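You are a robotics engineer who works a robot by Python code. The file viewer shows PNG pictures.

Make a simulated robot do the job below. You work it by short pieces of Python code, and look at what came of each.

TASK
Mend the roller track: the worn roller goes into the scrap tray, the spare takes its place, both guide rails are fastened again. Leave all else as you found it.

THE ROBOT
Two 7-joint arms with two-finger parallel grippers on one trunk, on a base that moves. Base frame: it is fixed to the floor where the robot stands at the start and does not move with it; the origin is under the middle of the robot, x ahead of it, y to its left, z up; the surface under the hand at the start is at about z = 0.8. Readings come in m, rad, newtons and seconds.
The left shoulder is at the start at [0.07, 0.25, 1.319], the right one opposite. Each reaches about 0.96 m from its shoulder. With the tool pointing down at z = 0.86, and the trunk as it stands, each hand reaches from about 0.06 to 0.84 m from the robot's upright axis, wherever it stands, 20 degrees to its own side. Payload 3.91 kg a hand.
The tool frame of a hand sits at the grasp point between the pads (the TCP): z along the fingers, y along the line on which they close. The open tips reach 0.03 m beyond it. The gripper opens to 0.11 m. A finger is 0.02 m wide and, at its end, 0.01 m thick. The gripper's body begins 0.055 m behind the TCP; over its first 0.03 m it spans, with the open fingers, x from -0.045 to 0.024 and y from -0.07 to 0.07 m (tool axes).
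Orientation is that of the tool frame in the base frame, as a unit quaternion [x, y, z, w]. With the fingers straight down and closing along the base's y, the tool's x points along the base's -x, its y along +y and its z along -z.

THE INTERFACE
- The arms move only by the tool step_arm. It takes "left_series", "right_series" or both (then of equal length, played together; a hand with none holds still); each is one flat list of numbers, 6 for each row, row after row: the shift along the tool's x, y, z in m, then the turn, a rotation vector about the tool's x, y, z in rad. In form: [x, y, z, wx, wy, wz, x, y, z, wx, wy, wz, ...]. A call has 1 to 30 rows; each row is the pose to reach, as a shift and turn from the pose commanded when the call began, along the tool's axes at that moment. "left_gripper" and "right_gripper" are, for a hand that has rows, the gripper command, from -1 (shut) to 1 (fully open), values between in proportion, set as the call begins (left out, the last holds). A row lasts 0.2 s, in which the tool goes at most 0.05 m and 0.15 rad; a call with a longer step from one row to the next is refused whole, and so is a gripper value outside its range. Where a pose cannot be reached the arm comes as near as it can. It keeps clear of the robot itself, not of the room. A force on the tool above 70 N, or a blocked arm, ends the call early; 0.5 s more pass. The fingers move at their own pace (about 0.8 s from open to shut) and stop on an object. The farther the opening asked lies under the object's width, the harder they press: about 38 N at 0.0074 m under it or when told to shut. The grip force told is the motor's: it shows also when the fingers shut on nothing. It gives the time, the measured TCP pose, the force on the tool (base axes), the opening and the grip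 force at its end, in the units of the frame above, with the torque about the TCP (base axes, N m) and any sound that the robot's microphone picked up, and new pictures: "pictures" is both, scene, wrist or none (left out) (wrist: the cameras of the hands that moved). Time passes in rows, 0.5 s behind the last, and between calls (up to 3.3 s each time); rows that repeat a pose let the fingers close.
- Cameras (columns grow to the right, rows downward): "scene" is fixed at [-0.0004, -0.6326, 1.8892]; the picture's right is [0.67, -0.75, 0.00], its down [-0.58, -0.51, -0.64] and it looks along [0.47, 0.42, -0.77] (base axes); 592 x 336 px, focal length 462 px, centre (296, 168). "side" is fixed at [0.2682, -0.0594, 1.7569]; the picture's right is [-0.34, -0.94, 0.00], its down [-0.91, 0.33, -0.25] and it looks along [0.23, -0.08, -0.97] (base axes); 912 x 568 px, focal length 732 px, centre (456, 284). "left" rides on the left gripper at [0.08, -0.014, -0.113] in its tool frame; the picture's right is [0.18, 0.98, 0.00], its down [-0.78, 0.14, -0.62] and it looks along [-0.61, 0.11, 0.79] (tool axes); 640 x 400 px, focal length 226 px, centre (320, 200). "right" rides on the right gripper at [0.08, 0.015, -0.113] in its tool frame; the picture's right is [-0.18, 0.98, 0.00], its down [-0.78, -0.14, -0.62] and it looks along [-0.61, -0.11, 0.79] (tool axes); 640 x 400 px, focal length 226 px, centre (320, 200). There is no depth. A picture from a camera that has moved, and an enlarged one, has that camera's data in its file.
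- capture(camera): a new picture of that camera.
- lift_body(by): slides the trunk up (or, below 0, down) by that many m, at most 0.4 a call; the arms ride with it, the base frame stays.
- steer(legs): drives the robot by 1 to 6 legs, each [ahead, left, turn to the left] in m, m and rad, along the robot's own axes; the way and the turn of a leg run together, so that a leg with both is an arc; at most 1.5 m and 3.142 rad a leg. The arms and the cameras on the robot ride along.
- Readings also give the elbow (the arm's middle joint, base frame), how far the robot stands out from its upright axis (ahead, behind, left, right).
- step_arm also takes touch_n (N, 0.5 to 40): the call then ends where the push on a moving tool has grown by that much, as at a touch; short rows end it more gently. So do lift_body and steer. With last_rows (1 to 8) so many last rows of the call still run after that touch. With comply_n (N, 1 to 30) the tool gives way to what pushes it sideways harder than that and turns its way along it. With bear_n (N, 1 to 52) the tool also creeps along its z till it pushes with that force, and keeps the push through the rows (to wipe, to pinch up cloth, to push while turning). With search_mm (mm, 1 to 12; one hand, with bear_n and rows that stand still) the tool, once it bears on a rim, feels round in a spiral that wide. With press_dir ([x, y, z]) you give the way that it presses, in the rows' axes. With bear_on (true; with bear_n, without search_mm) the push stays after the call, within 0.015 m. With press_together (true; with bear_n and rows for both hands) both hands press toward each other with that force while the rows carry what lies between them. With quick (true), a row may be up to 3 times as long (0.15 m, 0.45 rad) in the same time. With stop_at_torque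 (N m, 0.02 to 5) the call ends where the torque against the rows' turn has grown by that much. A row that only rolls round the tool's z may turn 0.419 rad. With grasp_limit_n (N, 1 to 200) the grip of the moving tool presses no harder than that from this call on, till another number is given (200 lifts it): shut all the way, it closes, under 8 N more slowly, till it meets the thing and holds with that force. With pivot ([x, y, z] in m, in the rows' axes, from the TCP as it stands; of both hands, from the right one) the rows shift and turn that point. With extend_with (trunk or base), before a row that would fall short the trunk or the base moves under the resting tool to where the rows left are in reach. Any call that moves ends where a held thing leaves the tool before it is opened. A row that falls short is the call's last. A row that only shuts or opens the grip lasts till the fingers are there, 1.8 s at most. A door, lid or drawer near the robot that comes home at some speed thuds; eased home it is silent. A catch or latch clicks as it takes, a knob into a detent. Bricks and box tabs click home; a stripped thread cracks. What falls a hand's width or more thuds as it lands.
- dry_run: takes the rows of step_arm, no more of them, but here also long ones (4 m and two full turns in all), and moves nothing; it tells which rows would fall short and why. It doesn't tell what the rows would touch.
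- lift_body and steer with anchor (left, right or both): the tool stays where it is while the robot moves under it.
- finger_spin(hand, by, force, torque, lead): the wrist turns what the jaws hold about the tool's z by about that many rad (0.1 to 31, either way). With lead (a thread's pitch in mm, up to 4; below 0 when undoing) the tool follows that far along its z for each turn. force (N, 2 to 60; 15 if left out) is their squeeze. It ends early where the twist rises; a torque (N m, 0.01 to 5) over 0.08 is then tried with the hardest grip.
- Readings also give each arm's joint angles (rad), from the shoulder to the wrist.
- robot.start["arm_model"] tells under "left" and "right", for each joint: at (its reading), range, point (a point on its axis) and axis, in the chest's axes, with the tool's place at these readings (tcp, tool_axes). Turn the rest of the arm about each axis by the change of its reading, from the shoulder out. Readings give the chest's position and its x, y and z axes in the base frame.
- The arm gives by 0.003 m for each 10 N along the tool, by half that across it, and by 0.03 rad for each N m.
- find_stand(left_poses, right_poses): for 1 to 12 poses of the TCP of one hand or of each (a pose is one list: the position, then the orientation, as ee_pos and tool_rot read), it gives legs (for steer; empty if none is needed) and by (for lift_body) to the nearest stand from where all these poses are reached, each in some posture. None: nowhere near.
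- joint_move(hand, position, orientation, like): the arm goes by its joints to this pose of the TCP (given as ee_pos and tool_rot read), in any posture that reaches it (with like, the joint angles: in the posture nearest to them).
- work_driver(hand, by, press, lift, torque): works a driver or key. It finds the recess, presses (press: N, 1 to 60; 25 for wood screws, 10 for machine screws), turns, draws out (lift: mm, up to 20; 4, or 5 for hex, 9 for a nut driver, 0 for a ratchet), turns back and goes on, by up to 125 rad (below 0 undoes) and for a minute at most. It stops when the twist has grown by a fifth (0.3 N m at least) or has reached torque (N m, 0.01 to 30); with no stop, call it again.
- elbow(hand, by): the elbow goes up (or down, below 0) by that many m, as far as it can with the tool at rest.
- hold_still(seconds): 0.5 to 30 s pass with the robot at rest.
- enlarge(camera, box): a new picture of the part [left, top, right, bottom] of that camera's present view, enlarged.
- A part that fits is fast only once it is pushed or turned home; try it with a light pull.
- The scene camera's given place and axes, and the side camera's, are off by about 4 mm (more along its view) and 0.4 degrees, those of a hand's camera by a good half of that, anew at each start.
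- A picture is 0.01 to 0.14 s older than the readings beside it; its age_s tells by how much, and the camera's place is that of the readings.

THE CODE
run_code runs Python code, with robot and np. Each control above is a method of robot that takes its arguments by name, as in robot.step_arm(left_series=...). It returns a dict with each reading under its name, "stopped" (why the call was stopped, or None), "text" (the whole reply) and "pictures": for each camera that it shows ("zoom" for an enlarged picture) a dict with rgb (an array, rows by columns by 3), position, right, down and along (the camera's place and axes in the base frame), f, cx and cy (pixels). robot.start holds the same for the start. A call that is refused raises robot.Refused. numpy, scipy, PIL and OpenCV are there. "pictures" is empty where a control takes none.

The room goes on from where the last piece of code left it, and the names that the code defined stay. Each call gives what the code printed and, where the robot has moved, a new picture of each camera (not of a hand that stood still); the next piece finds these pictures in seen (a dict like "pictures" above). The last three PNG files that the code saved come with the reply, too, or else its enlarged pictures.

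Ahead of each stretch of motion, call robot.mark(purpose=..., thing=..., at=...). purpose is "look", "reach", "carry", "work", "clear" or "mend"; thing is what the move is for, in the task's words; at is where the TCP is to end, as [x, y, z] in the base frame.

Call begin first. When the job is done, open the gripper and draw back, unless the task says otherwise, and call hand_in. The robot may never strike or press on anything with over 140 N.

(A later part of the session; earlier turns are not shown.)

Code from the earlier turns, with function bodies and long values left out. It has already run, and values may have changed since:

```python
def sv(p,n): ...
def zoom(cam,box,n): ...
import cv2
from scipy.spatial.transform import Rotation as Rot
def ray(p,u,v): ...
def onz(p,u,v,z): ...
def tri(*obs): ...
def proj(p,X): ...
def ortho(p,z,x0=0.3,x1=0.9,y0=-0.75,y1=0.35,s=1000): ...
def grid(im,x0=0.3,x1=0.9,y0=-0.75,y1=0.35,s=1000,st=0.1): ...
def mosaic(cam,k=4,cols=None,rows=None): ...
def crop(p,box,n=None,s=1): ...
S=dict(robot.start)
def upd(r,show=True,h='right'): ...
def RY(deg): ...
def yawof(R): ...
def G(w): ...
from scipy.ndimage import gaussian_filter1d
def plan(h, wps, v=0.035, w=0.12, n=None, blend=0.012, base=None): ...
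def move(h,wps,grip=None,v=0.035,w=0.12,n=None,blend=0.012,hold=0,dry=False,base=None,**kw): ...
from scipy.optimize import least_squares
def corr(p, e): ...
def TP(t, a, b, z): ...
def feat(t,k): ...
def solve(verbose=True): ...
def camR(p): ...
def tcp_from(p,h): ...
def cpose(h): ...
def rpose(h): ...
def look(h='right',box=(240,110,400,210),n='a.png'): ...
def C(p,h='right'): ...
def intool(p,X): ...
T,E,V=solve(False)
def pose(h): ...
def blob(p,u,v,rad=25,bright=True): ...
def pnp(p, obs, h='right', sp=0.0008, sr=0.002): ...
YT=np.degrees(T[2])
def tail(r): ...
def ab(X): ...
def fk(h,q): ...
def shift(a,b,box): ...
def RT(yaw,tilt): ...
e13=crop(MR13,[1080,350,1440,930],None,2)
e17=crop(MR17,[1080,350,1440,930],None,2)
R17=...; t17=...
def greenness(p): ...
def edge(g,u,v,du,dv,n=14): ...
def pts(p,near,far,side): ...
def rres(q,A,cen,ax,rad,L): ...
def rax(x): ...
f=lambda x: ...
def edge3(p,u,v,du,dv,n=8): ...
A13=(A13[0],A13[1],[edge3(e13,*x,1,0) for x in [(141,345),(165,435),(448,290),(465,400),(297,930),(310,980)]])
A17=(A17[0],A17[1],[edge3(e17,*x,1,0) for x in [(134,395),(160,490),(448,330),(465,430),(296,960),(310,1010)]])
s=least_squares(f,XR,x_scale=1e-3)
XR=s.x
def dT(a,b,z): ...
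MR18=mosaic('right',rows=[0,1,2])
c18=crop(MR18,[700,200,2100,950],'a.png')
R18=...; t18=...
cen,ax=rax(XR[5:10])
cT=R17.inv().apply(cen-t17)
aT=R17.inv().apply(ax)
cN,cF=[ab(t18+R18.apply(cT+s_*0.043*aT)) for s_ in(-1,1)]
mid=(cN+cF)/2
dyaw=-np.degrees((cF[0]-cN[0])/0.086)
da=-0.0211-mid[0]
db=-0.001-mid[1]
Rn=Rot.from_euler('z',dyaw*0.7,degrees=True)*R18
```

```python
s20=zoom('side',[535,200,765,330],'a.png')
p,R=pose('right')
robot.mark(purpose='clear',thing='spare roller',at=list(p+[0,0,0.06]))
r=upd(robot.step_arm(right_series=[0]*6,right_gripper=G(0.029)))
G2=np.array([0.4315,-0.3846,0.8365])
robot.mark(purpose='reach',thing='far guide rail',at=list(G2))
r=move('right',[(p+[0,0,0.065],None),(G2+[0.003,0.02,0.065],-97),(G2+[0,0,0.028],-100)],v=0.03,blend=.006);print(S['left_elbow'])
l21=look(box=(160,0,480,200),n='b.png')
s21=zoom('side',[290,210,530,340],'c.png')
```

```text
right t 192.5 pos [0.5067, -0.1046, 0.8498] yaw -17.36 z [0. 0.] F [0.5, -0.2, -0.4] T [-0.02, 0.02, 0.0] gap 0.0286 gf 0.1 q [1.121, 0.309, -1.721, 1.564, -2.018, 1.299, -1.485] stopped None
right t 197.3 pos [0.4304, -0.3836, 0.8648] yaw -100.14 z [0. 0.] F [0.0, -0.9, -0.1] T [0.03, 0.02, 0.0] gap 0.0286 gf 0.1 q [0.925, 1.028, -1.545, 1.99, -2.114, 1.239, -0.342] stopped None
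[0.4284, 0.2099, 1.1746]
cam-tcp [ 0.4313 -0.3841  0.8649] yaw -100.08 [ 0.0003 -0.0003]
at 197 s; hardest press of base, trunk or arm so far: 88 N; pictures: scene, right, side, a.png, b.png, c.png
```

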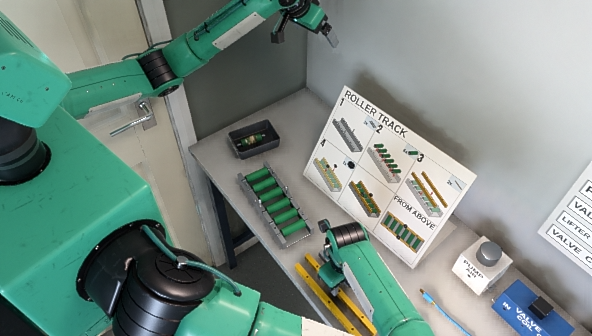

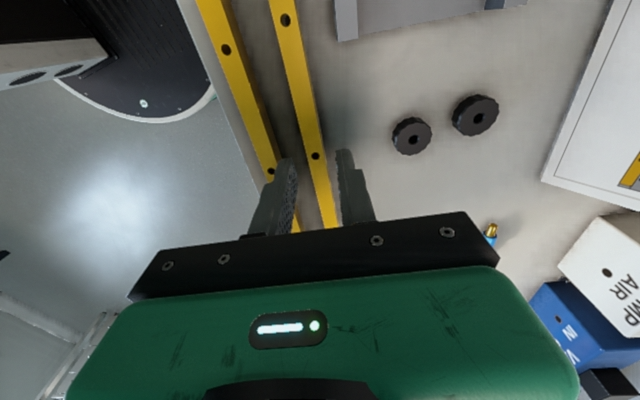

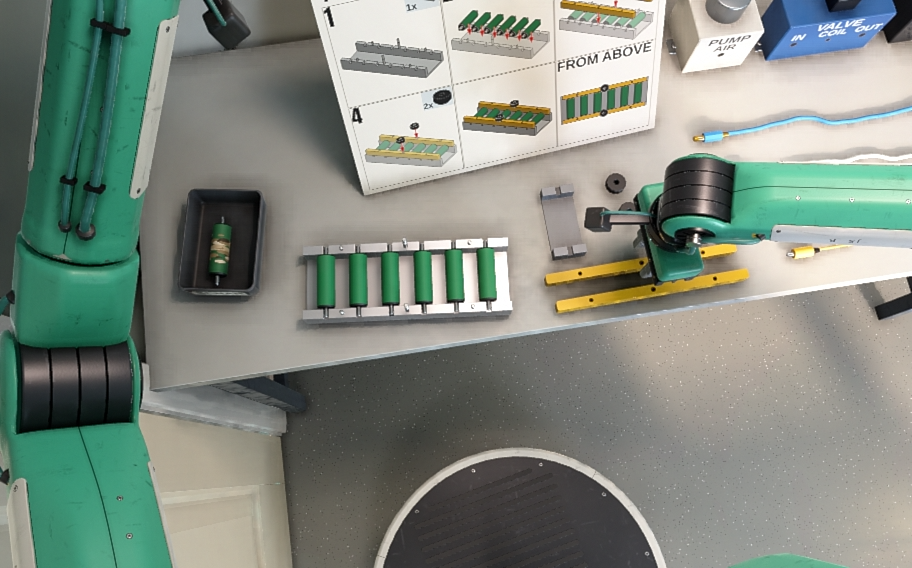

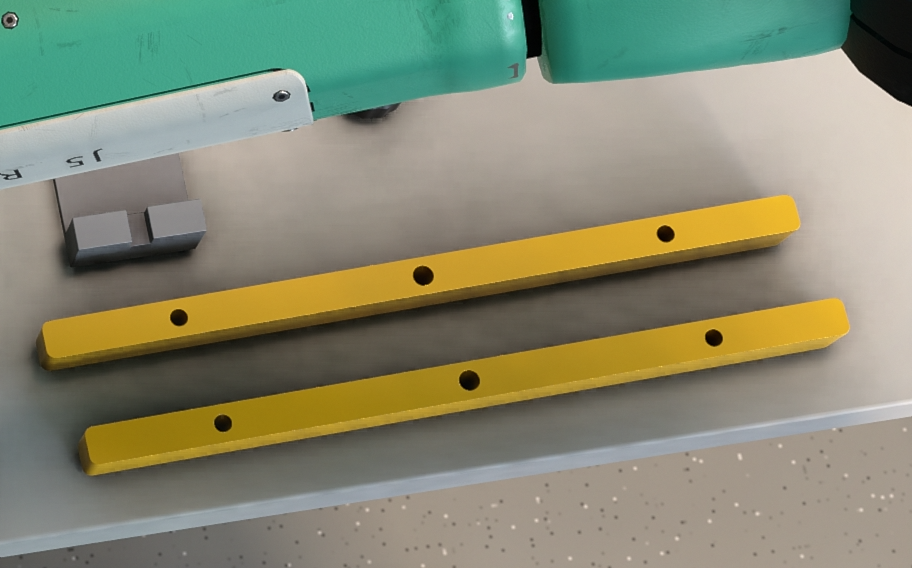

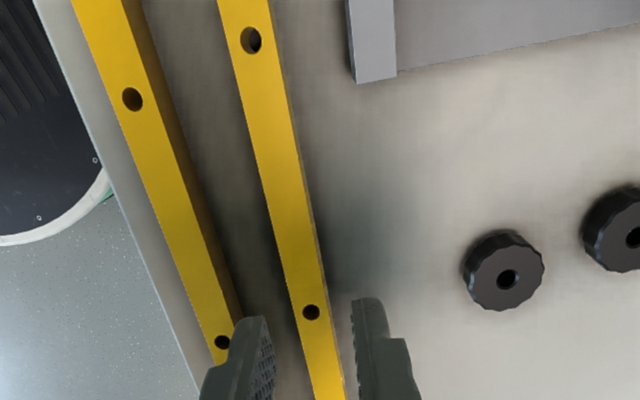

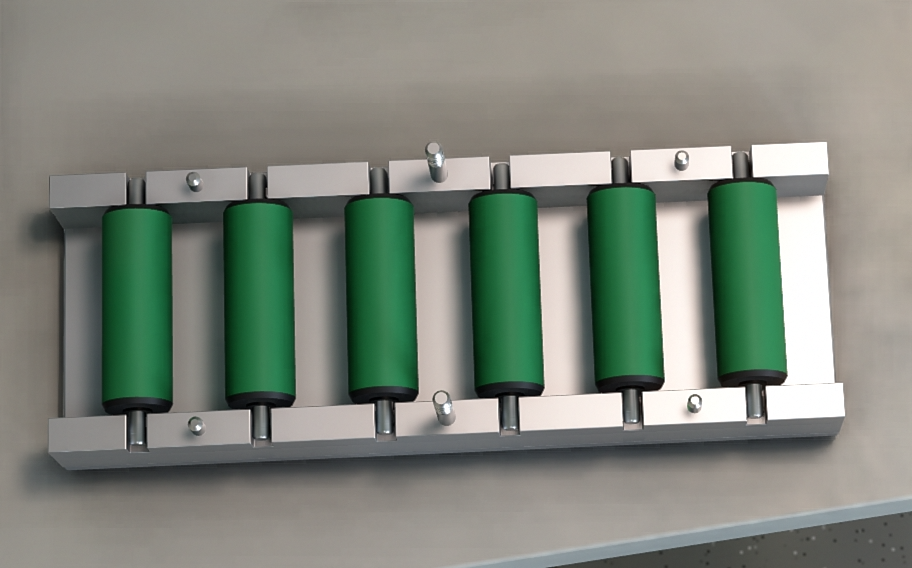

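```python
def railfit(q,uvC,uvL,z0=0.817):
    a,b=onz(q,*uvC,z0),onz(q,*uvL,z0);k=T[4]/np.linalg.norm(a-b);o=q['position'];a,b=o+(a-o)*k,o+(b-o)*k
    d=b-a;return a,np.degrees(np.arctan2(-d[0],d[1]))
a,y=railfit(C(l21),(311,312),(251,40.5));print(a,y)
q=C(s20,'side');print(onz(q,423.5,275,.817),onz(q,469.5,380.5,.817))
a=onz(C(l21),311,312,0.8175);g=np.array([a[0],a[1],0.8367]);print(g)
r=move('right',[(g,y-90)],v=0.008,grip=0.025,base=(l21['tcp'],l21['R']))
r=upd(robot.step_arm(right_series=[0]*6,right_gripper=-1,grasp_limit_n=30))
nf=feat(T,'nutF');nn=feat(T,'nutN')
robot.mark(purpose='carry',thing='far guide rail',at=[nf[0],nf[1],0.871])
p,R=pose('right')
r=move('right',[(p+[0,0,0.05],None),(p+[0.005,0.01,0.082],None),([nf[0]-.002,nf[1]-.005,0.918],YT-90),([nf[0],nf[1],0.904],YT-90)],v=0.028,blend=.006);print(S['left_elbow'])
MR22=mosaic('right',rows=[0,1,2],cols=[0,1,2]);c22=crop(MR22,[500,0,1520,1000],'a.png')
for k in('studN','pinNL','pinNR'): print(k,proj(C(c22),feat(T,k)))
s22=zoom('side',[290,200,530,330],'b.png')
```

```text
[ 0.4303 -0.3849  0.8174] -9.856703794718442
[ 0.4312 -0.3866  0.817 ] [ 0.3924 -0.3865  0.817 ]
[ 0.4303 -0.3848  0.8367]
right t 198.7 pos [0.43, -0.3849, 0.8367] yaw -99.57 z [-0.0015 -0.0013] F [-0.3, -0.2, 0.4] T [0.0, 0.0, 0.0] gap 0.0249 gf 0.0 q [0.904, 1.004, -1.581, 1.936, -2.142, 1.185, -0.353] stopped None
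right t 199.8 pos [0.4292, -0.3862, 0.8366] yaw -99.57 z [-0.0013  0.0015] F [-0.2, -0.1, 0.0] T [0.0, -0.07, 0.04] gap 0.0124 gf 30.1 q [0.904, 1.005, -1.58, 1.936, -2.142, 1.183, -0.354] stopped None
right t 204.2 pos [0.5583, -0.095, 0.9026] yaw -107.15 z [ 0.0028 -0.0004] F [0.3, -0.2, -0.5] T [-0.02, 0.01, -0.01] gap 0.0124 gf 29.7 q [1.087, 0.276, -1.496, 1.485, -2.039, 1.47, -0.054] stopped None
[0.4294, 0.2084, 1.172]
studN [333.0088 722.2445]
pinNL [130.3496 216.8198]
pinNR [511.3967 933.7284]
at 204 s; hardest press of base, trunk or arm so far: 88 N; pictures: scene, right, side, a.png, b.png
```

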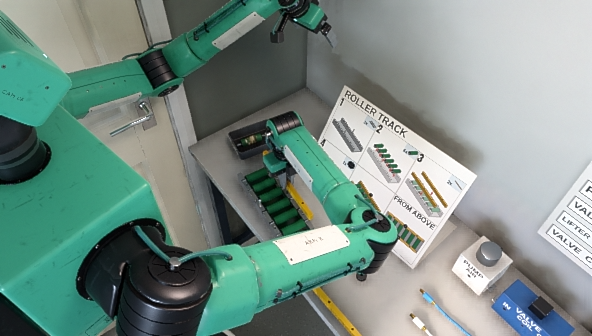

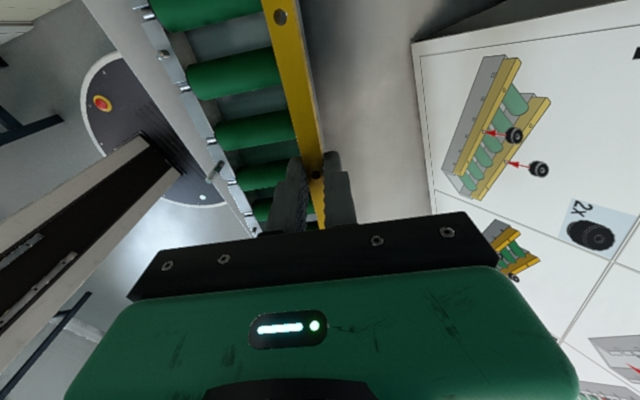

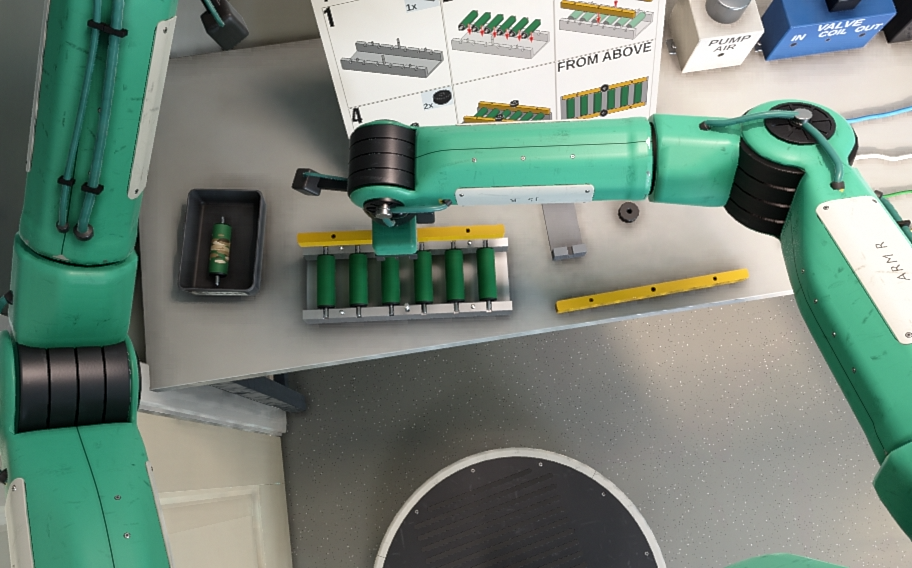

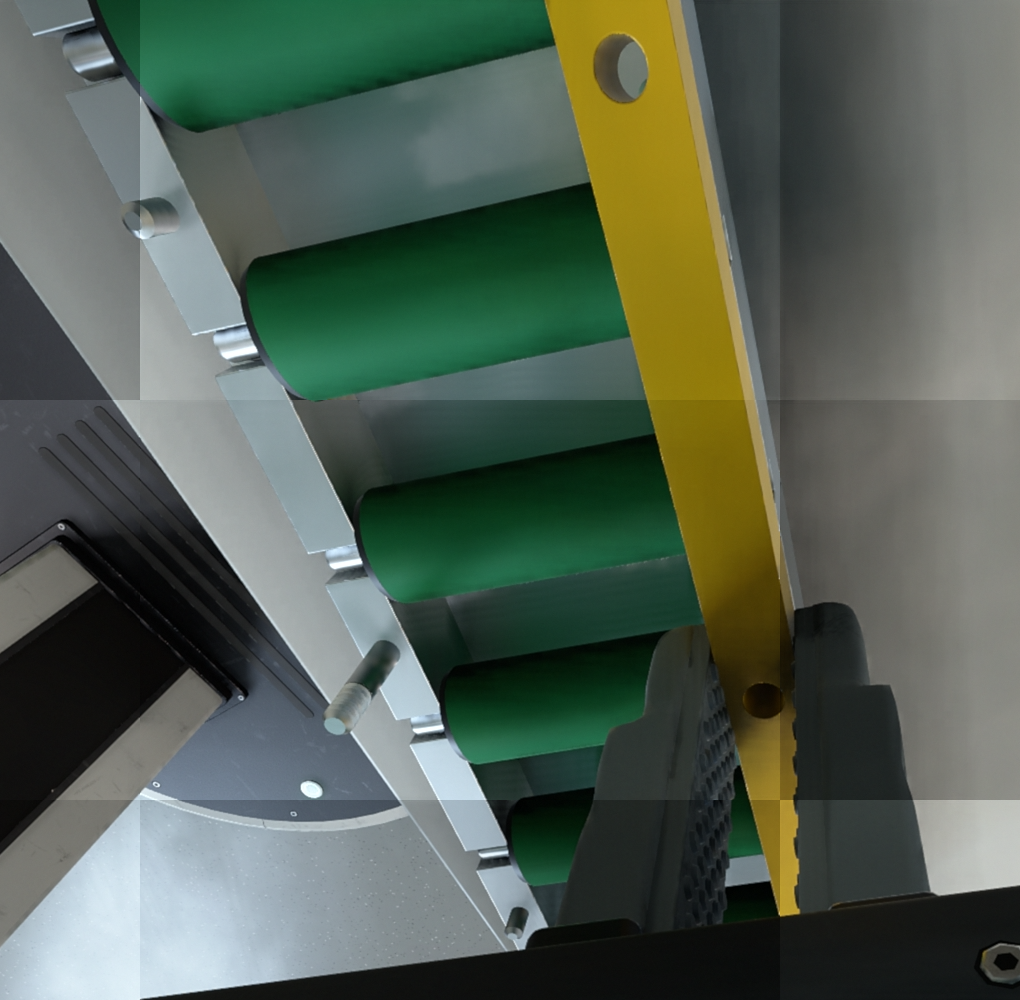

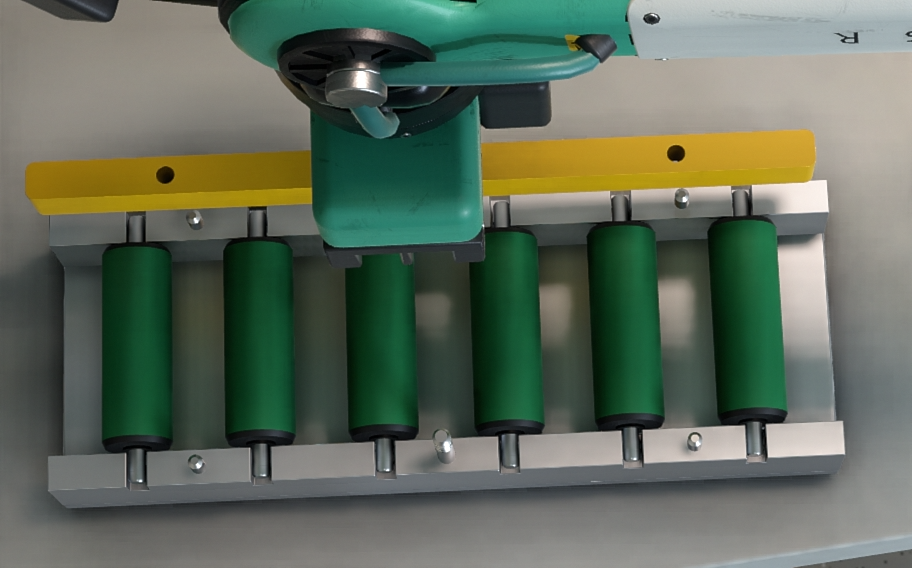

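```python
t22,R22,fx22=pnp(c22,[(c22,'studN',335,726),(c22,'pinNL',132.5,220.5),(c22,'pinNR',512.5,934.5)],sp=0.0015,sr=0.002)
def sidefix(p,obs):
    q=dict(C(p,'side'));d=np.array([np.array([u,v])-proj(q,feat(T,k)) for k,u,v in obs]);print('side off',d.tolist());m=d.mean(0);q['cx']+=m[0];q['cy']+=m[1];return q
qs=sidefix(s22,[('pinFL',194,217),('pinFR',682,196.5),('pinNL',196,461.5),('pinNR',695,439.5)])
def railpose(obs,b0,z0):
    def P(x,s): return TP(T,x[0]+s*T[4],b0+x[1]-s*T[4]*x[3],x[2]+s*T[4]*x[4])
    def f(x): return np.r_[np.concatenate([(proj(q,P(x,s))-[u,v])/sg for q,s,u,v,sg in obs]),x[4]/.02]
    s=least_squares(f,[0,0,z0,0,0],x_scale=1e-3);x=s.x
    print('rail da %.4f db %.4f top z %.4f yaw %.2f pitch %.2f'%(x[0],x[1],x[2],np.degrees(x[3]),np.degrees(x[4])),np.round(s.fun,1));return x
ow=[(fx22(c22),0,762.5,701,1.2),(fx22(c22),1,621,68,1.5)];os_=[(qs,1,165.5,175,.6),(qs,-1,676.3,153.3,.6)]
x=railpose(ow+os_,T[5],.885);railpose(ow,T[5],.885);railpose(os_,T[5],.885)
```

```text
pnp [ 0.5566 -0.0939  0.9029] yaw -107.21 [ 0.0038 -0.0016] e [ 0.      0.0007 -0.0002 -0.0013  0.0004  0.0002] res [-0.1 -1.1 -0.   0.3  0.2  1. ]
side off [[2.8337485778265545, 0.020274041823000744], [1.4127128983544708, 1.906358278503717], [2.26757595597212, -1.1394516828976293], [0.840238938535208, 0.3877864007802714]]
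rail da 0.0026 db 0.0014 top z 0.8853 yaw -0.22 pitch -0.11 [ 1.   0.5 -0.3 -1.1  0.3  0.4  0.9  0.4 -0.1]
rail da 0.0025 db 0.0011 top z 0.8849 yaw -0.36 pitch -0.00 [ 0.  0. -0.  0. -0.]
rail da 0.0028 db 0.0017 top z 0.8846 yaw -0.18 pitch 0.00 [-0.  0.  0.  0.  0.]
at 204 s; hardest press of base, trunk or arm so far: 88 N; pictures: none, as the robot has not moved
```

```python
def match(p0,uv0,p1,guess,h=16,sr=22):
    g0=cv2.cvtColor(p0['rgb'],cv2.COLOR_RGB2GRAY).astype(np.float32);g1=cv2.cvtColor(p1['rgb'],cv2.COLOR_RGB2GRAY).astype(np.float32)
    tp=cv2.getRectSubPix(g0,(2*h+1,2*h+1),(uv0[0]-.5,uv0[1]-.5));w=cv2.getRectSubPix(g1,(2*(h+sr)+1,)*2,(float(guess[0])-.5,float(guess[1])-.5))
    m=cv2.matchTemplate(w,tp,cv2.TM_CCOEFF_NORMED);M=cv2.resize(m,None,fx=9,fy=9,interpolation=cv2.INTER_CUBIC);j,i=np.unravel_index(M.argmax(),M.shape)
    return guess[0]+(i-4)/9-sr,guess[1]+(j-4)/9-sr,float(m.max())
def hole(p,u,v,rad=16):
    a=p['rgb'].astype(float);u0,v0=int(u),int(v);w=(a[...,0]-a[...,2])[v0-rad:v0+rad,u0-rad:u0+rad]
    m=w<np.median(w)*.65;n,lab,st,ce=cv2.connectedComponentsWithStats(m.astype(np.uint8))
    i=1+np.argmin(np.linalg.norm(ce[1:]-rad,axis=1)+1000*(st[1:,4]<40));return ce[i]+[u0-rad+.5,v0-rad+.5]
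def siderail(b0,z,n='b.png'):
    p=zoom('side',[290,200,530,330],n);q=dict(qs);q['rgb']=p['rgb'];o=[]
    for s_ in(1,-1):
        uv=proj(q,TP(T,s_*T[4],b0,z));uv=hole(p,*uv);uv=hole(p,*uv);o.append((q,s_,uv[0],uv[1],.6))
    print([x[1:4] for x in o]);return o
Rn=Rot.from_euler('z',0.2,degrees=True)*R22
r=move('right',[(t22+dT(-.0025,-.0013,-.004),Rn)],v=0.002,base=(t22,R22),touch_n=3)
MR23=mosaic('right',rows=[0,1,2],cols=[0,1,2]);c23=crop(MR23,[500,0,1520,1000],'a.png')
ob=[]
for k,uv in(('studN',(335,726)),('pinNL',(132.5,220.5)),('pinNR',(512.5,934.5))):
    m=match(c22,uv,c23,proj(C(c23),feat(T,k)));print(k,m);ob.append((c23,k,m[0],m[1]))
t23,R23,fx23=pnp(c23,ob,sp=0.0015)
ow=[(fx23(c23),0,762.5,701,1.2),(fx23(c23),1,621,68,1.5)];os_=siderail(T[5],.881)
x=railpose(ow+os_,T[5],.885);railpose(ow,T[5],.885);railpose(os_,T[5],.885)
```

```text
right t 205.4 pos [0.5562, -0.0981, 0.8999] yaw -107.15 z [ 0.0056 -0.0008] F [0.5, 0.0, 0.4] T [0.01, 0.0, 0.01] gap 0.0124 gf 30.0 q [1.082, 0.283, -1.499, 1.492, -2.042, 1.464, -0.052] stopped None
studN (np.float64(325.44833319778786), np.float64(718.6728175002472), 0.9593064785003662)
pinNL (np.float64(114.97702224595116), np.float64(195.89260508711095), 0.8108845949172974)
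pinNR (np.float64(509.24676854746303), np.float64(934.4373978632664), 0.8597017526626587)
pnp [ 0.5545 -0.097   0.8999] yaw -107.22 [ 0.0045 -0.0001] e [-0.0005  0.0004  0.001  -0.0004  0.0005  0.0002] res [ 0.1 -0.4 -0.1  0.1 -0.   0.5]
[(1, np.float64(177.77916666666667), np.float64(180.59166666666667)), (-1, np.float64(686.8957446808511), np.float64(158.83617021276595))]
rail da -0.0009 db 0.0003 top z 0.8823 yaw -0.21 pitch -0.14 [ 1.   0.4 -0.2 -0.8  0.   0.5  0.8  0.4 -0.1]
rail da -0.0010 db 0.0000 top z 0.8819 yaw -0.35 pitch 0.00 [-0.  0.  0.  0.  0.]
rail da -0.0007 db 0.0007 top z 0.8814 yaw -0.17 pitch 0.00 [0. 0. 0. 0. 0.]
at 205 s; hardest press of base, trunk or arm so far: 88 N; pictures: scene, right, side, a.png, b.png
```

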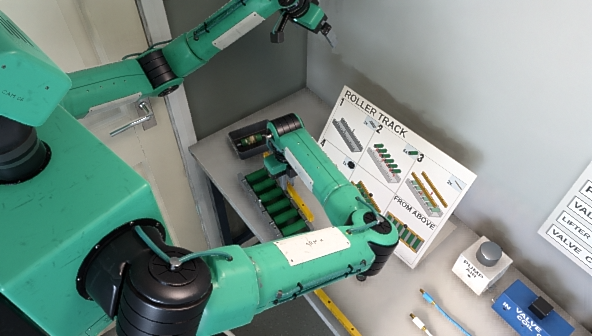

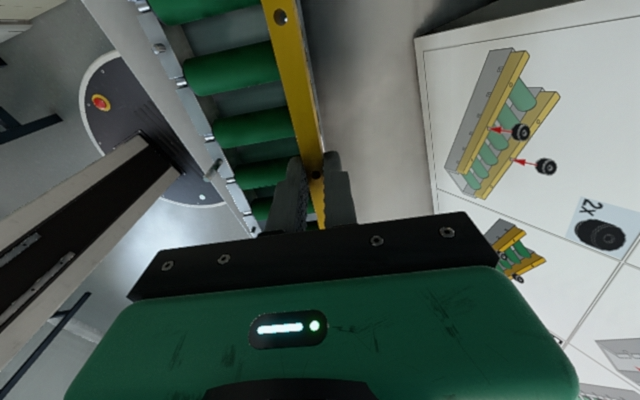

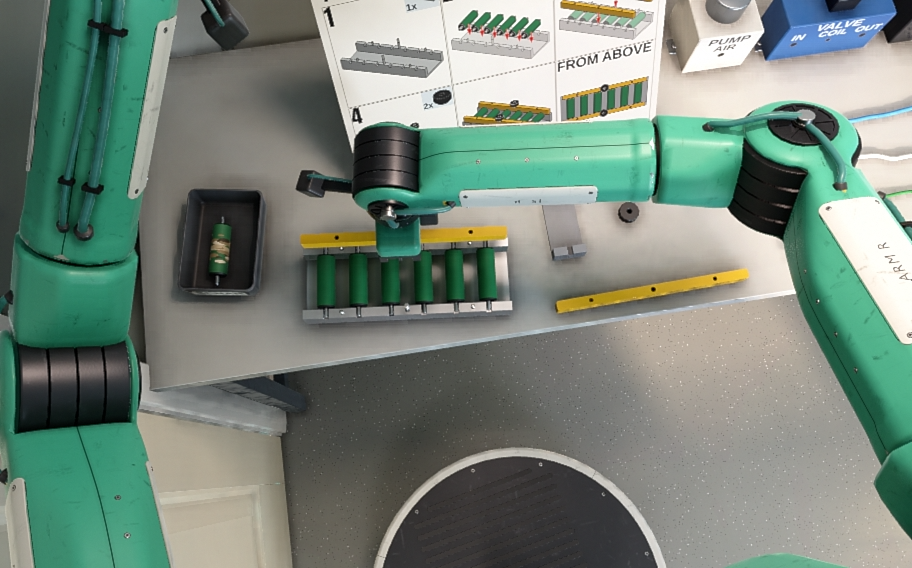

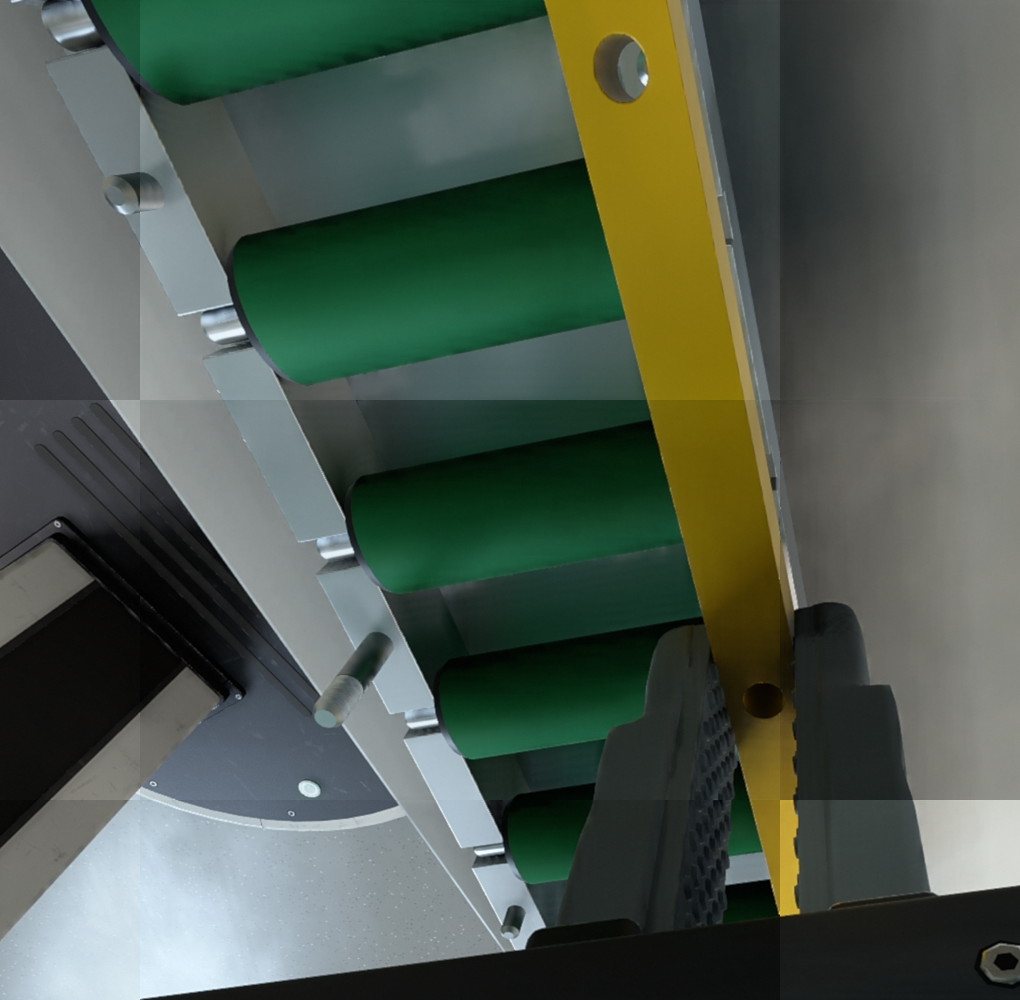

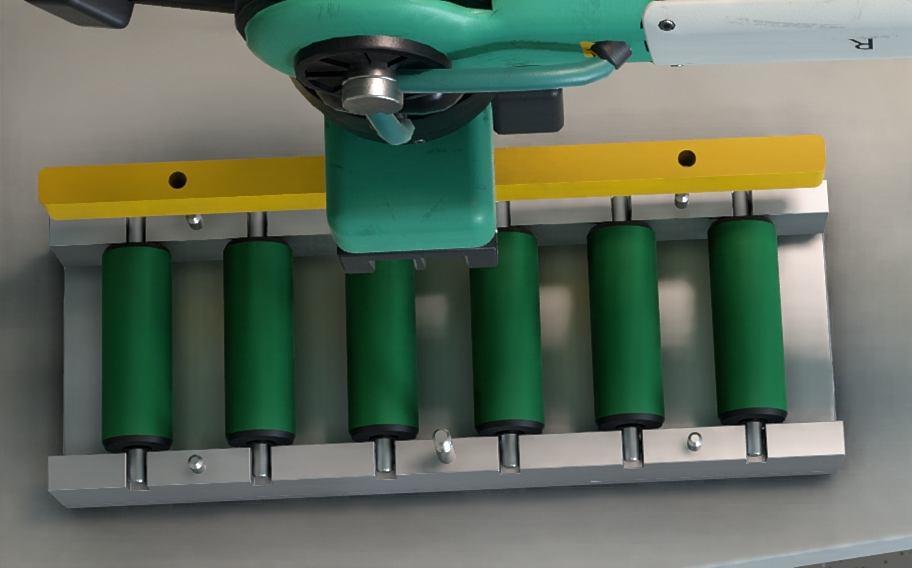

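```python
Rn=Rot.from_euler('z',0.1,degrees=True)*R23
r=move('right',[(t23+dT(.0005,-.0002,-.002),Rn),(t23+dT(.0005,-.0002,-.034),Rn)],v=0.0025,blend=.001,base=(t23,R23),touch_n=7)
l24=look(box=(160,0,480,200),n='a.png');s24=zoom('side',[290,200,530,330],'b.png');a=zoom('scene',[235,150,335,250],'c.png')
```

```text
right t 207.6 pos [0.556, -0.097, 0.8885] yaw -107.15 z [ 0.0028 -0.0004] F [0.3, 0.0, 0.5] T [0.05, -0.01, 0.02] gap 0.0124 gf 30.2 q [1.07, 0.279, -1.506, 1.473, -2.051, 1.447, -0.061] stopped stopped in row 9 (right hand): the force on the tool changed by as much as was asked; the commanded pose now lies on the row's line, as far along as the tool got
cam-tcp [ 0.5552 -0.0964  0.8873] yaw -107.13 [0.0021 0.0012]
at 208 s; hardest press of base, trunk or arm so far: 88 N; pictures: scene, right, side, a.png, b.png, c.png
```

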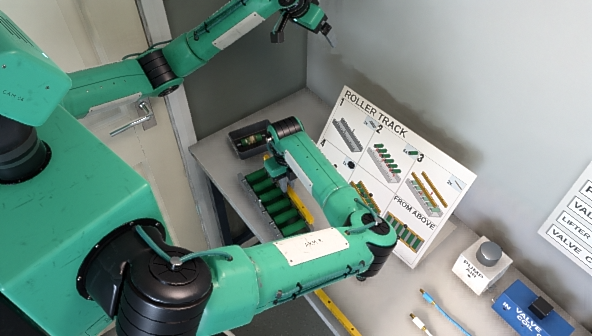

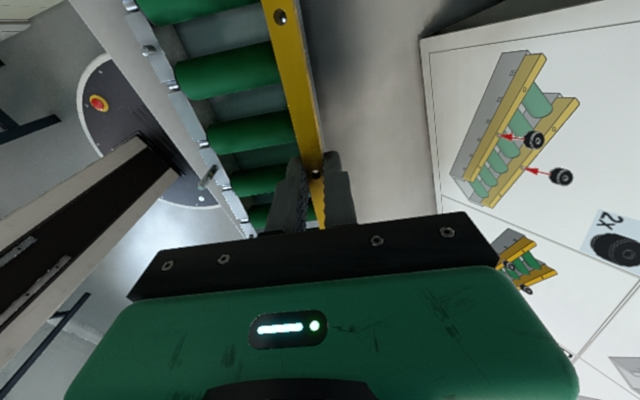

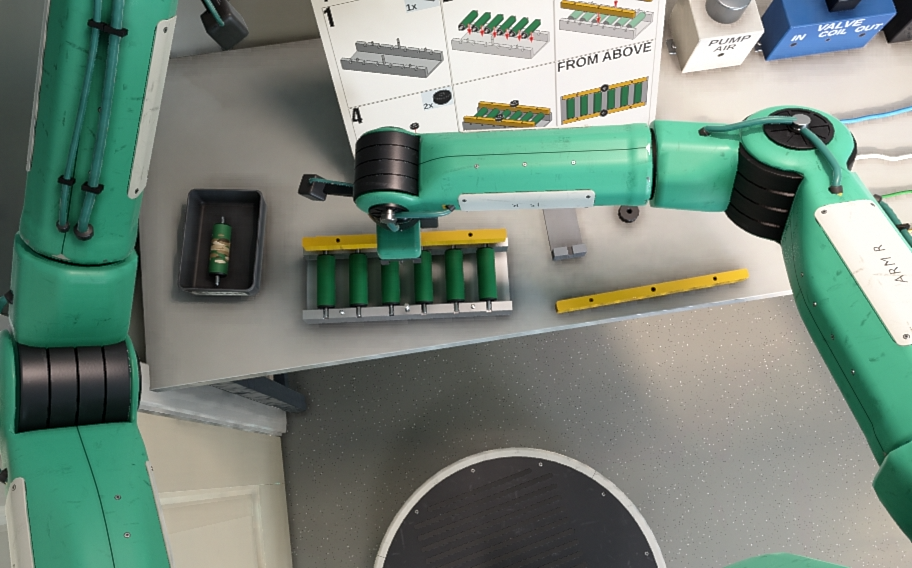

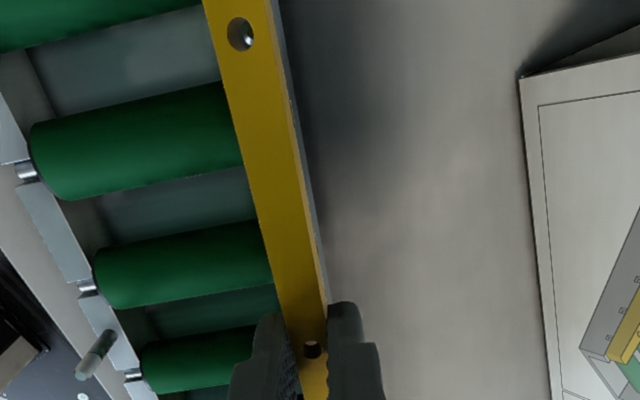

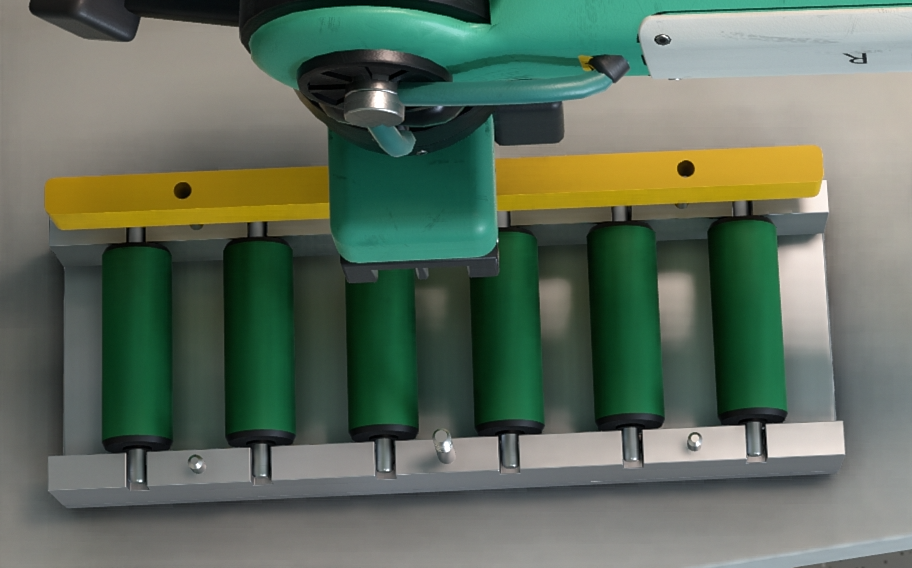

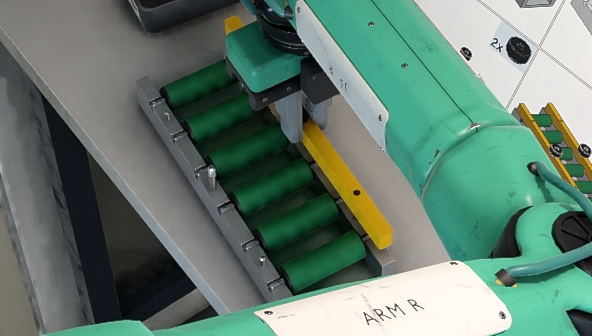

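```python
os_=siderail(T[5],.870);x=railpose(os_,T[5],.87)
MR25=mosaic('right',rows=[0,1,2],cols=[0,1,2]);c25=crop(MR25,[500,0,1520,1000],'a.png')
ob=[]
for k,uv in(('studN',(335,726)),('pinNL',(132.5,220.5)),('pinNR',(512.5,934.5))):
    m=match(c22,uv,c25,proj(C(c25),feat(T,k)));print(k,m);ob.append((c25,k,m[0],m[1]))
t25,R25,fx25=pnp(c25,ob,sp=0.0015)
m=match(c22,(621,68),c25,(621,68),h=45,sr=10);print(m)
ow=[(fx25(c25),0,762.5,701,1.2),(fx25(c25),1,m[0],m[1],1.5)]
x=railpose(ow+os_,T[5],.87)
```

```text
[(1, np.float64(182.66666666666666), np.float64(190.64529914529913)), (-1, np.float64(685.858407079646), np.float64(169.02654867256638))]
rail da -0.0006 db 0.0007 top z 0.8703 yaw -0.16 pitch -0.00 [ 0.  0.  0.  0. -0.]
studN (np.float64(301.04271360554424), np.float64(752.5173744208195), 0.9395781755447388)
pinNL (np.float64(70.95153294156529), np.float64(204.30758799022365), 0.8013460040092468)
pinNR (np.float64(510.21966068220945), np.float64(971.4001622680399), 0.32125258445739746)
pnp [ 0.5532 -0.0973  0.887 ] yaw -107.64 [0.0004 0.0037] e [-0.0019 -0.0009 -0.0003  0.0025  0.0017 -0.009 ] res [ 4.8  2.6 -0.3 -1.3 -6.3 -1.4]
(np.float64(621.2222222222222), np.float64(68.33333333333333), 0.7851491570472717)
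rail da -0.0011 db -0.0000 top z 0.8710 yaw -0.15 pitch 0.00 [ 5.1  2.5 -1.2 -4.5  1.8  2.4  2.6  2.3  0. ]
at 208 s; hardest press of base, trunk or arm so far: 88 N; pictures: b.png, a.png
```

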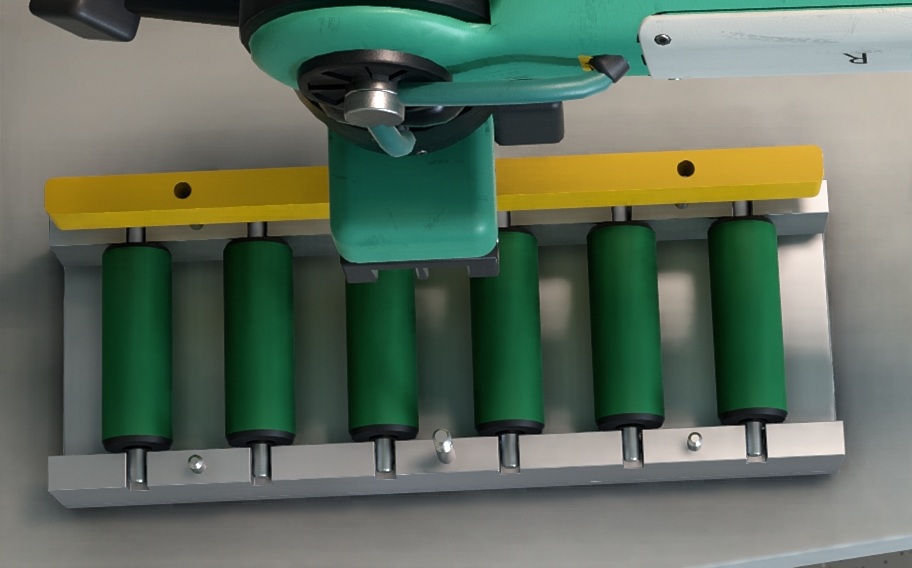

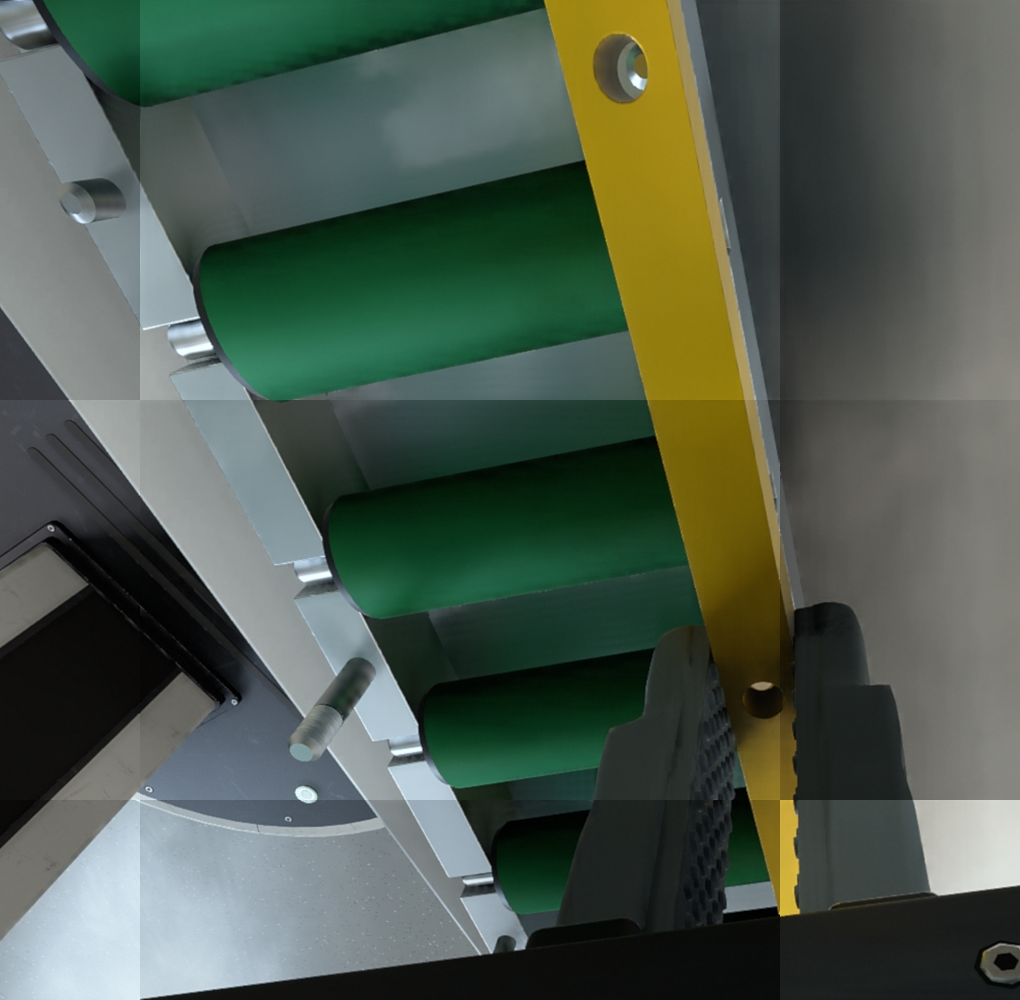

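```python
t25,R25,fx25=pnp(c25,ob[:2],sp=0.0015)
Rn=Rot.from_euler('z',0.08,degrees=True)*R25
r=move('right',[(t25+dT(.0006,-.0004,-.001),Rn),(t25+dT(.0006,-.0004,-.022),Rn)],v=0.0025,blend=.001,base=(t25,R25),touch_n=10)
l24=look(box=(160,0,480,200),n='a.png');os_=siderail(T[5],.853);x=railpose(os_,T[5],.853);a=zoom('scene',[235,150,335,250],'c.png')
```

```text
pnp [ 0.5548 -0.0968  0.8884] yaw -107.13 [0.0019 0.0011] e [-0.0004 -0.0004  0.0011 -0.0001  0.0002 -0.0001] res [-0.1  0.2  0.1 -0.1]
right t 209.0 pos [0.5538, -0.0973, 0.8875] yaw -107.15 z [ 0.0028 -0.0004] F [-0.3, 0.2, -1.1] T [0.05, -0.05, 0.03] gap 0.0124 gf 29.9 q [1.07, 0.278, -1.508, 1.473, -2.051, 1.449, -0.059] stopped stopped in row 5 (right hand): the force on the tool changed by as much as was asked; the commanded pose now lies on the row's line, as far along as the tool got
cam-tcp [ 0.5549 -0.0959  0.8887] yaw -107.26 [ 0.0017 -0.0001]
[(1, np.float64(182.42274678111588), np.float64(191.82188841201716)), (-1, np.float64(684.9192139737992), np.float64(170.30786026200875))]
rail da -0.0003 db 0.0007 top z 0.8689 yaw -0.17 pitch 0.00 [ 0. -0.  0. -0.  0.]
at 209 s; hardest press of base, trunk or arm so far: 88 N; pictures: scene, side, a.png, b.png, c.png
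```

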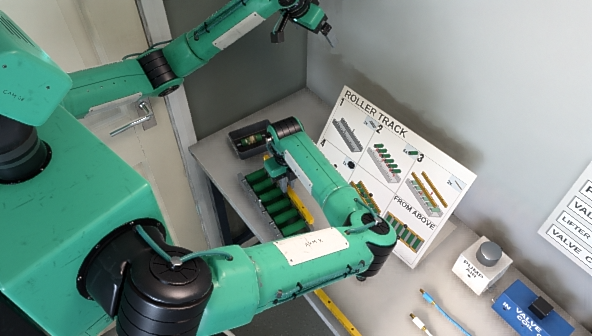

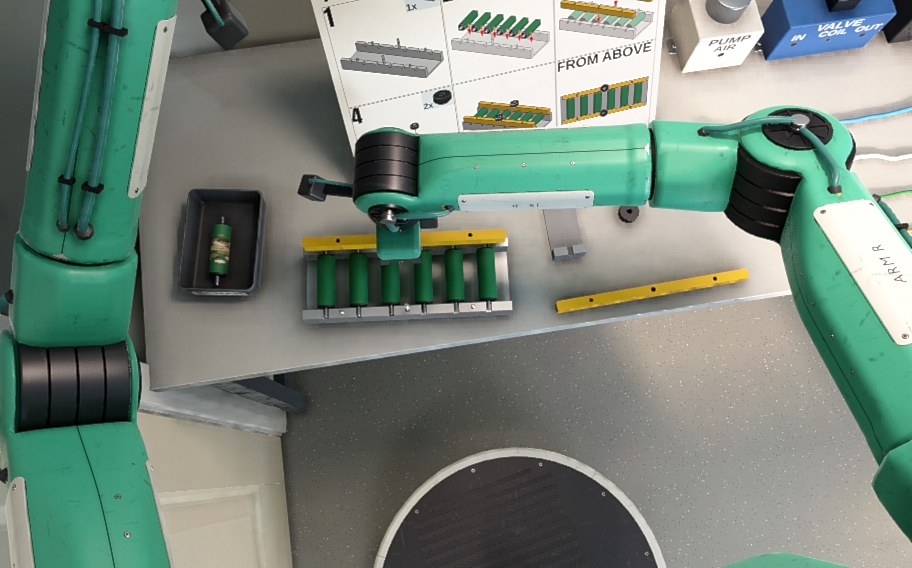

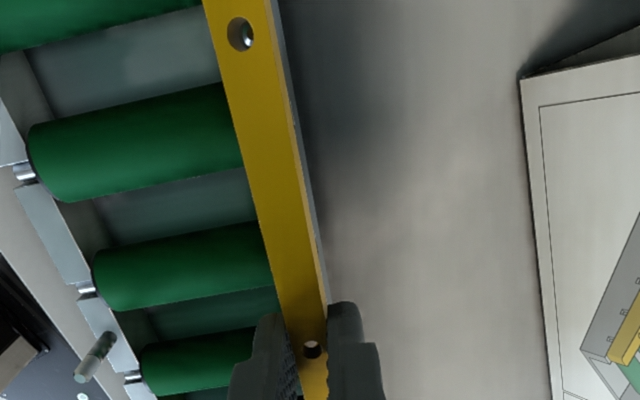

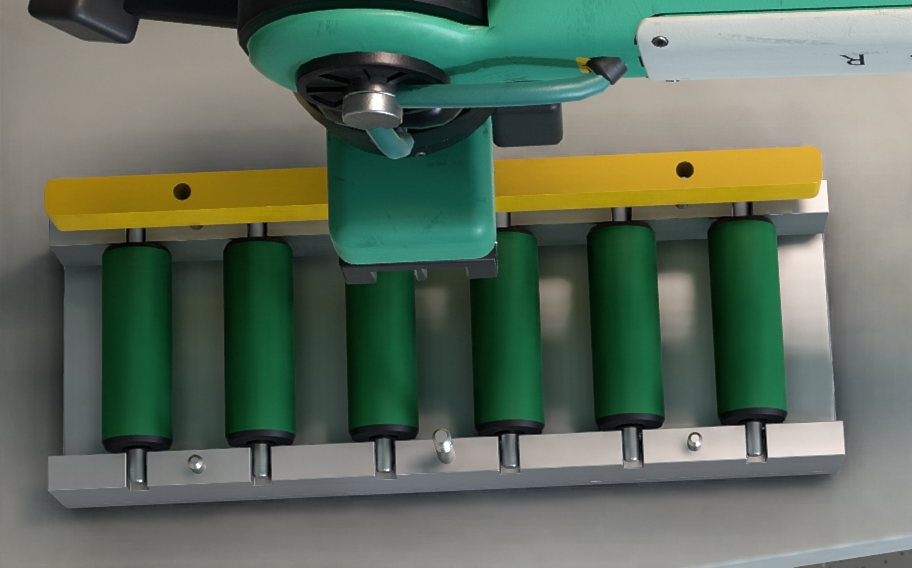

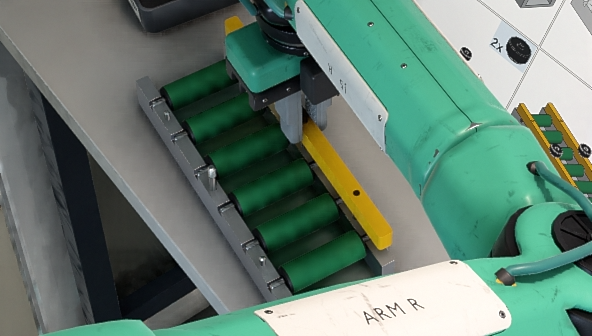

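```python
print('as first found:');railpose([(qs,1,187.7,209.5,.6),(qs,-1,682.2,187,.6)],T[5],.853)
l26=look(box=(276,150,356,200),n='a.png')
l27=look(box=(240,0,320,50),n='b.png')
MR26=mosaic('right',rows=[0,1,2],cols=[0,1,2]);c26=crop(MR26,[500,0,1520,1000])
ob=[]
for k,uv in(('studN',(335,726)),('pinNL',(132.5,220.5))):
    m=match(c22,uv,c26,proj(C(c26),feat(T,k)));print(k,m);ob.append((c26,k,m[0],m[1]))
t26,R26,fx26=pnp(c26,ob,sp=0.0015)
ow=[(fx26(c26),0,762.5,701,1.2),(fx26(c26),1,621,68,1.5)]
x=railpose(ow+os_,T[5],.87)
print(proj(fx26(l26),feat(T,'studF')),proj(fx26(l26),TP(T,x[0],T[5]+x[1],x[2])),proj(fx26(l27),feat(T,'pinFL')))
l28=look(box=(170,150,250,200),n='c.png')
```

```text
as first found:
rail da 0.0003 db -0.0003 top z 0.8532 yaw -0.01 pitch -0.00 [ 0.  0.  0.  0. -0.]
cam-tcp [ 0.5549 -0.0959  0.8887] yaw -107.26 [ 0.0017 -0.0001]
cam-tcp [ 0.5549 -0.0959  0.8887] yaw -107.26 [ 0.0017 -0.0001]
studN (np.float64(299.8521444440087), np.float64(757.5522772757387), 0.9140690565109253)
pinNL (np.float64(67.60492310243484), np.float64(208.17003438372763), 0.7287651896476746)
pnp [ 0.5549 -0.0965  0.8874] yaw -107.23 [0.0018 0.0001] e [ 0.     -0.0006 -0.0013  0.0001 -0.0001  0.0005] res [ 0.2 -0.2 -0.1  0.2]
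rail da -0.0004 db 0.0004 top z 0.8697 yaw -0.24 pitch -0.24 [ 0.9  0.4 -0.1 -0.4 -0.2  0.5  0.4  0.4 -0.2]
[314.6561 166.179 ] [319.0976 202.9608] [363.3325 137.3911]
cam-tcp [ 0.5549 -0.0959  0.8887] yaw -107.26 [ 0.0017 -0.0001]
at 209 s; hardest press of base, trunk or arm so far: 88 N; pictures: a.png, b.png, c.png
```

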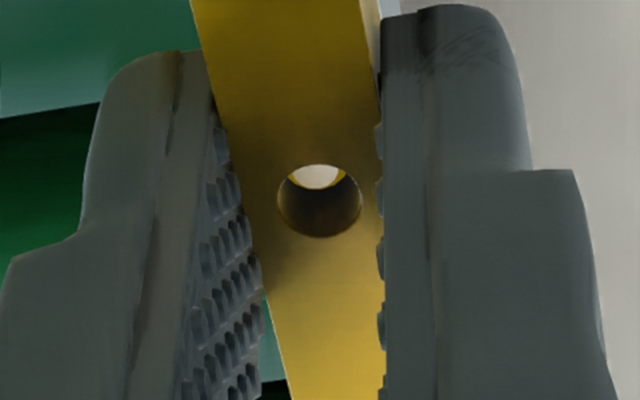

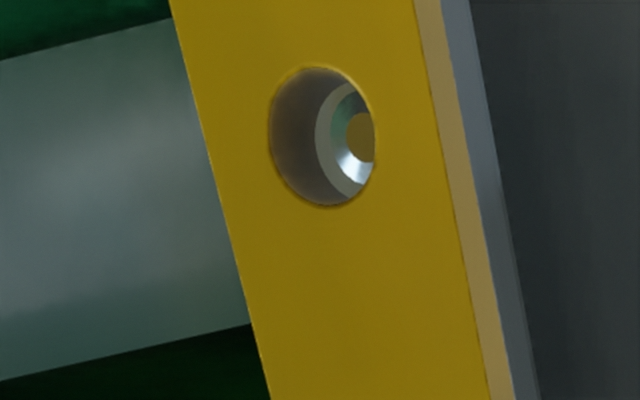

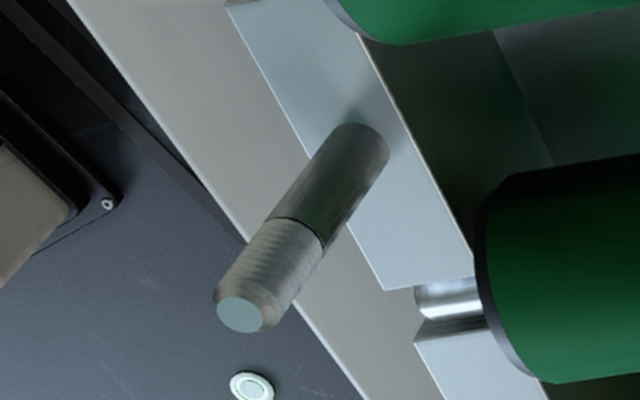

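```python
Rn=Rot.from_euler('z',0.15,degrees=True)*R26
r=move('right',[(t26+dT(.0003,-.0008,.0005),Rn),(t26+dT(.0003,-.0008,-.021),Rn)],v=0.002,blend=.0003,base=(t26,R26),touch_n=10)
l24=look(box=(160,0,480,200),n='a.png');os_=siderail(T[5],l24['tcp'][2]-.018);x=railpose(os_,T[5],.853);a=zoom('scene',[235,150,335,250],'c.png')
```

```text
right t 212.1 pos [0.5556, -0.0966, 0.8703] yaw -106.99 z [0.006 0.002] F [1.2, -2.7, 6.7] T [0.05, -0.02, -0.16] gap 0.0124 gf 30.4 q [1.051, 0.267, -1.52, 1.44, -2.066, 1.415, -0.073] stopped None
cam-tcp [ 0.5543 -0.0948  0.8701] yaw -107.04 [0.005 0.004]
[(1, np.float64(187.0782608695652), np.float64(209.24782608695654)), (-1, np.float64(681.427927927928), np.float64(187.4954954954955))]
rail da 0.0006 db -0.0002 top z 0.8529 yaw -0.10 pitch 0.00 [-0.  0.  0. -0.  0.]
at 212 s; hardest press of base, trunk or arm so far: 88 N; pictures: scene, right, side, a.png, b.png, c.png
```

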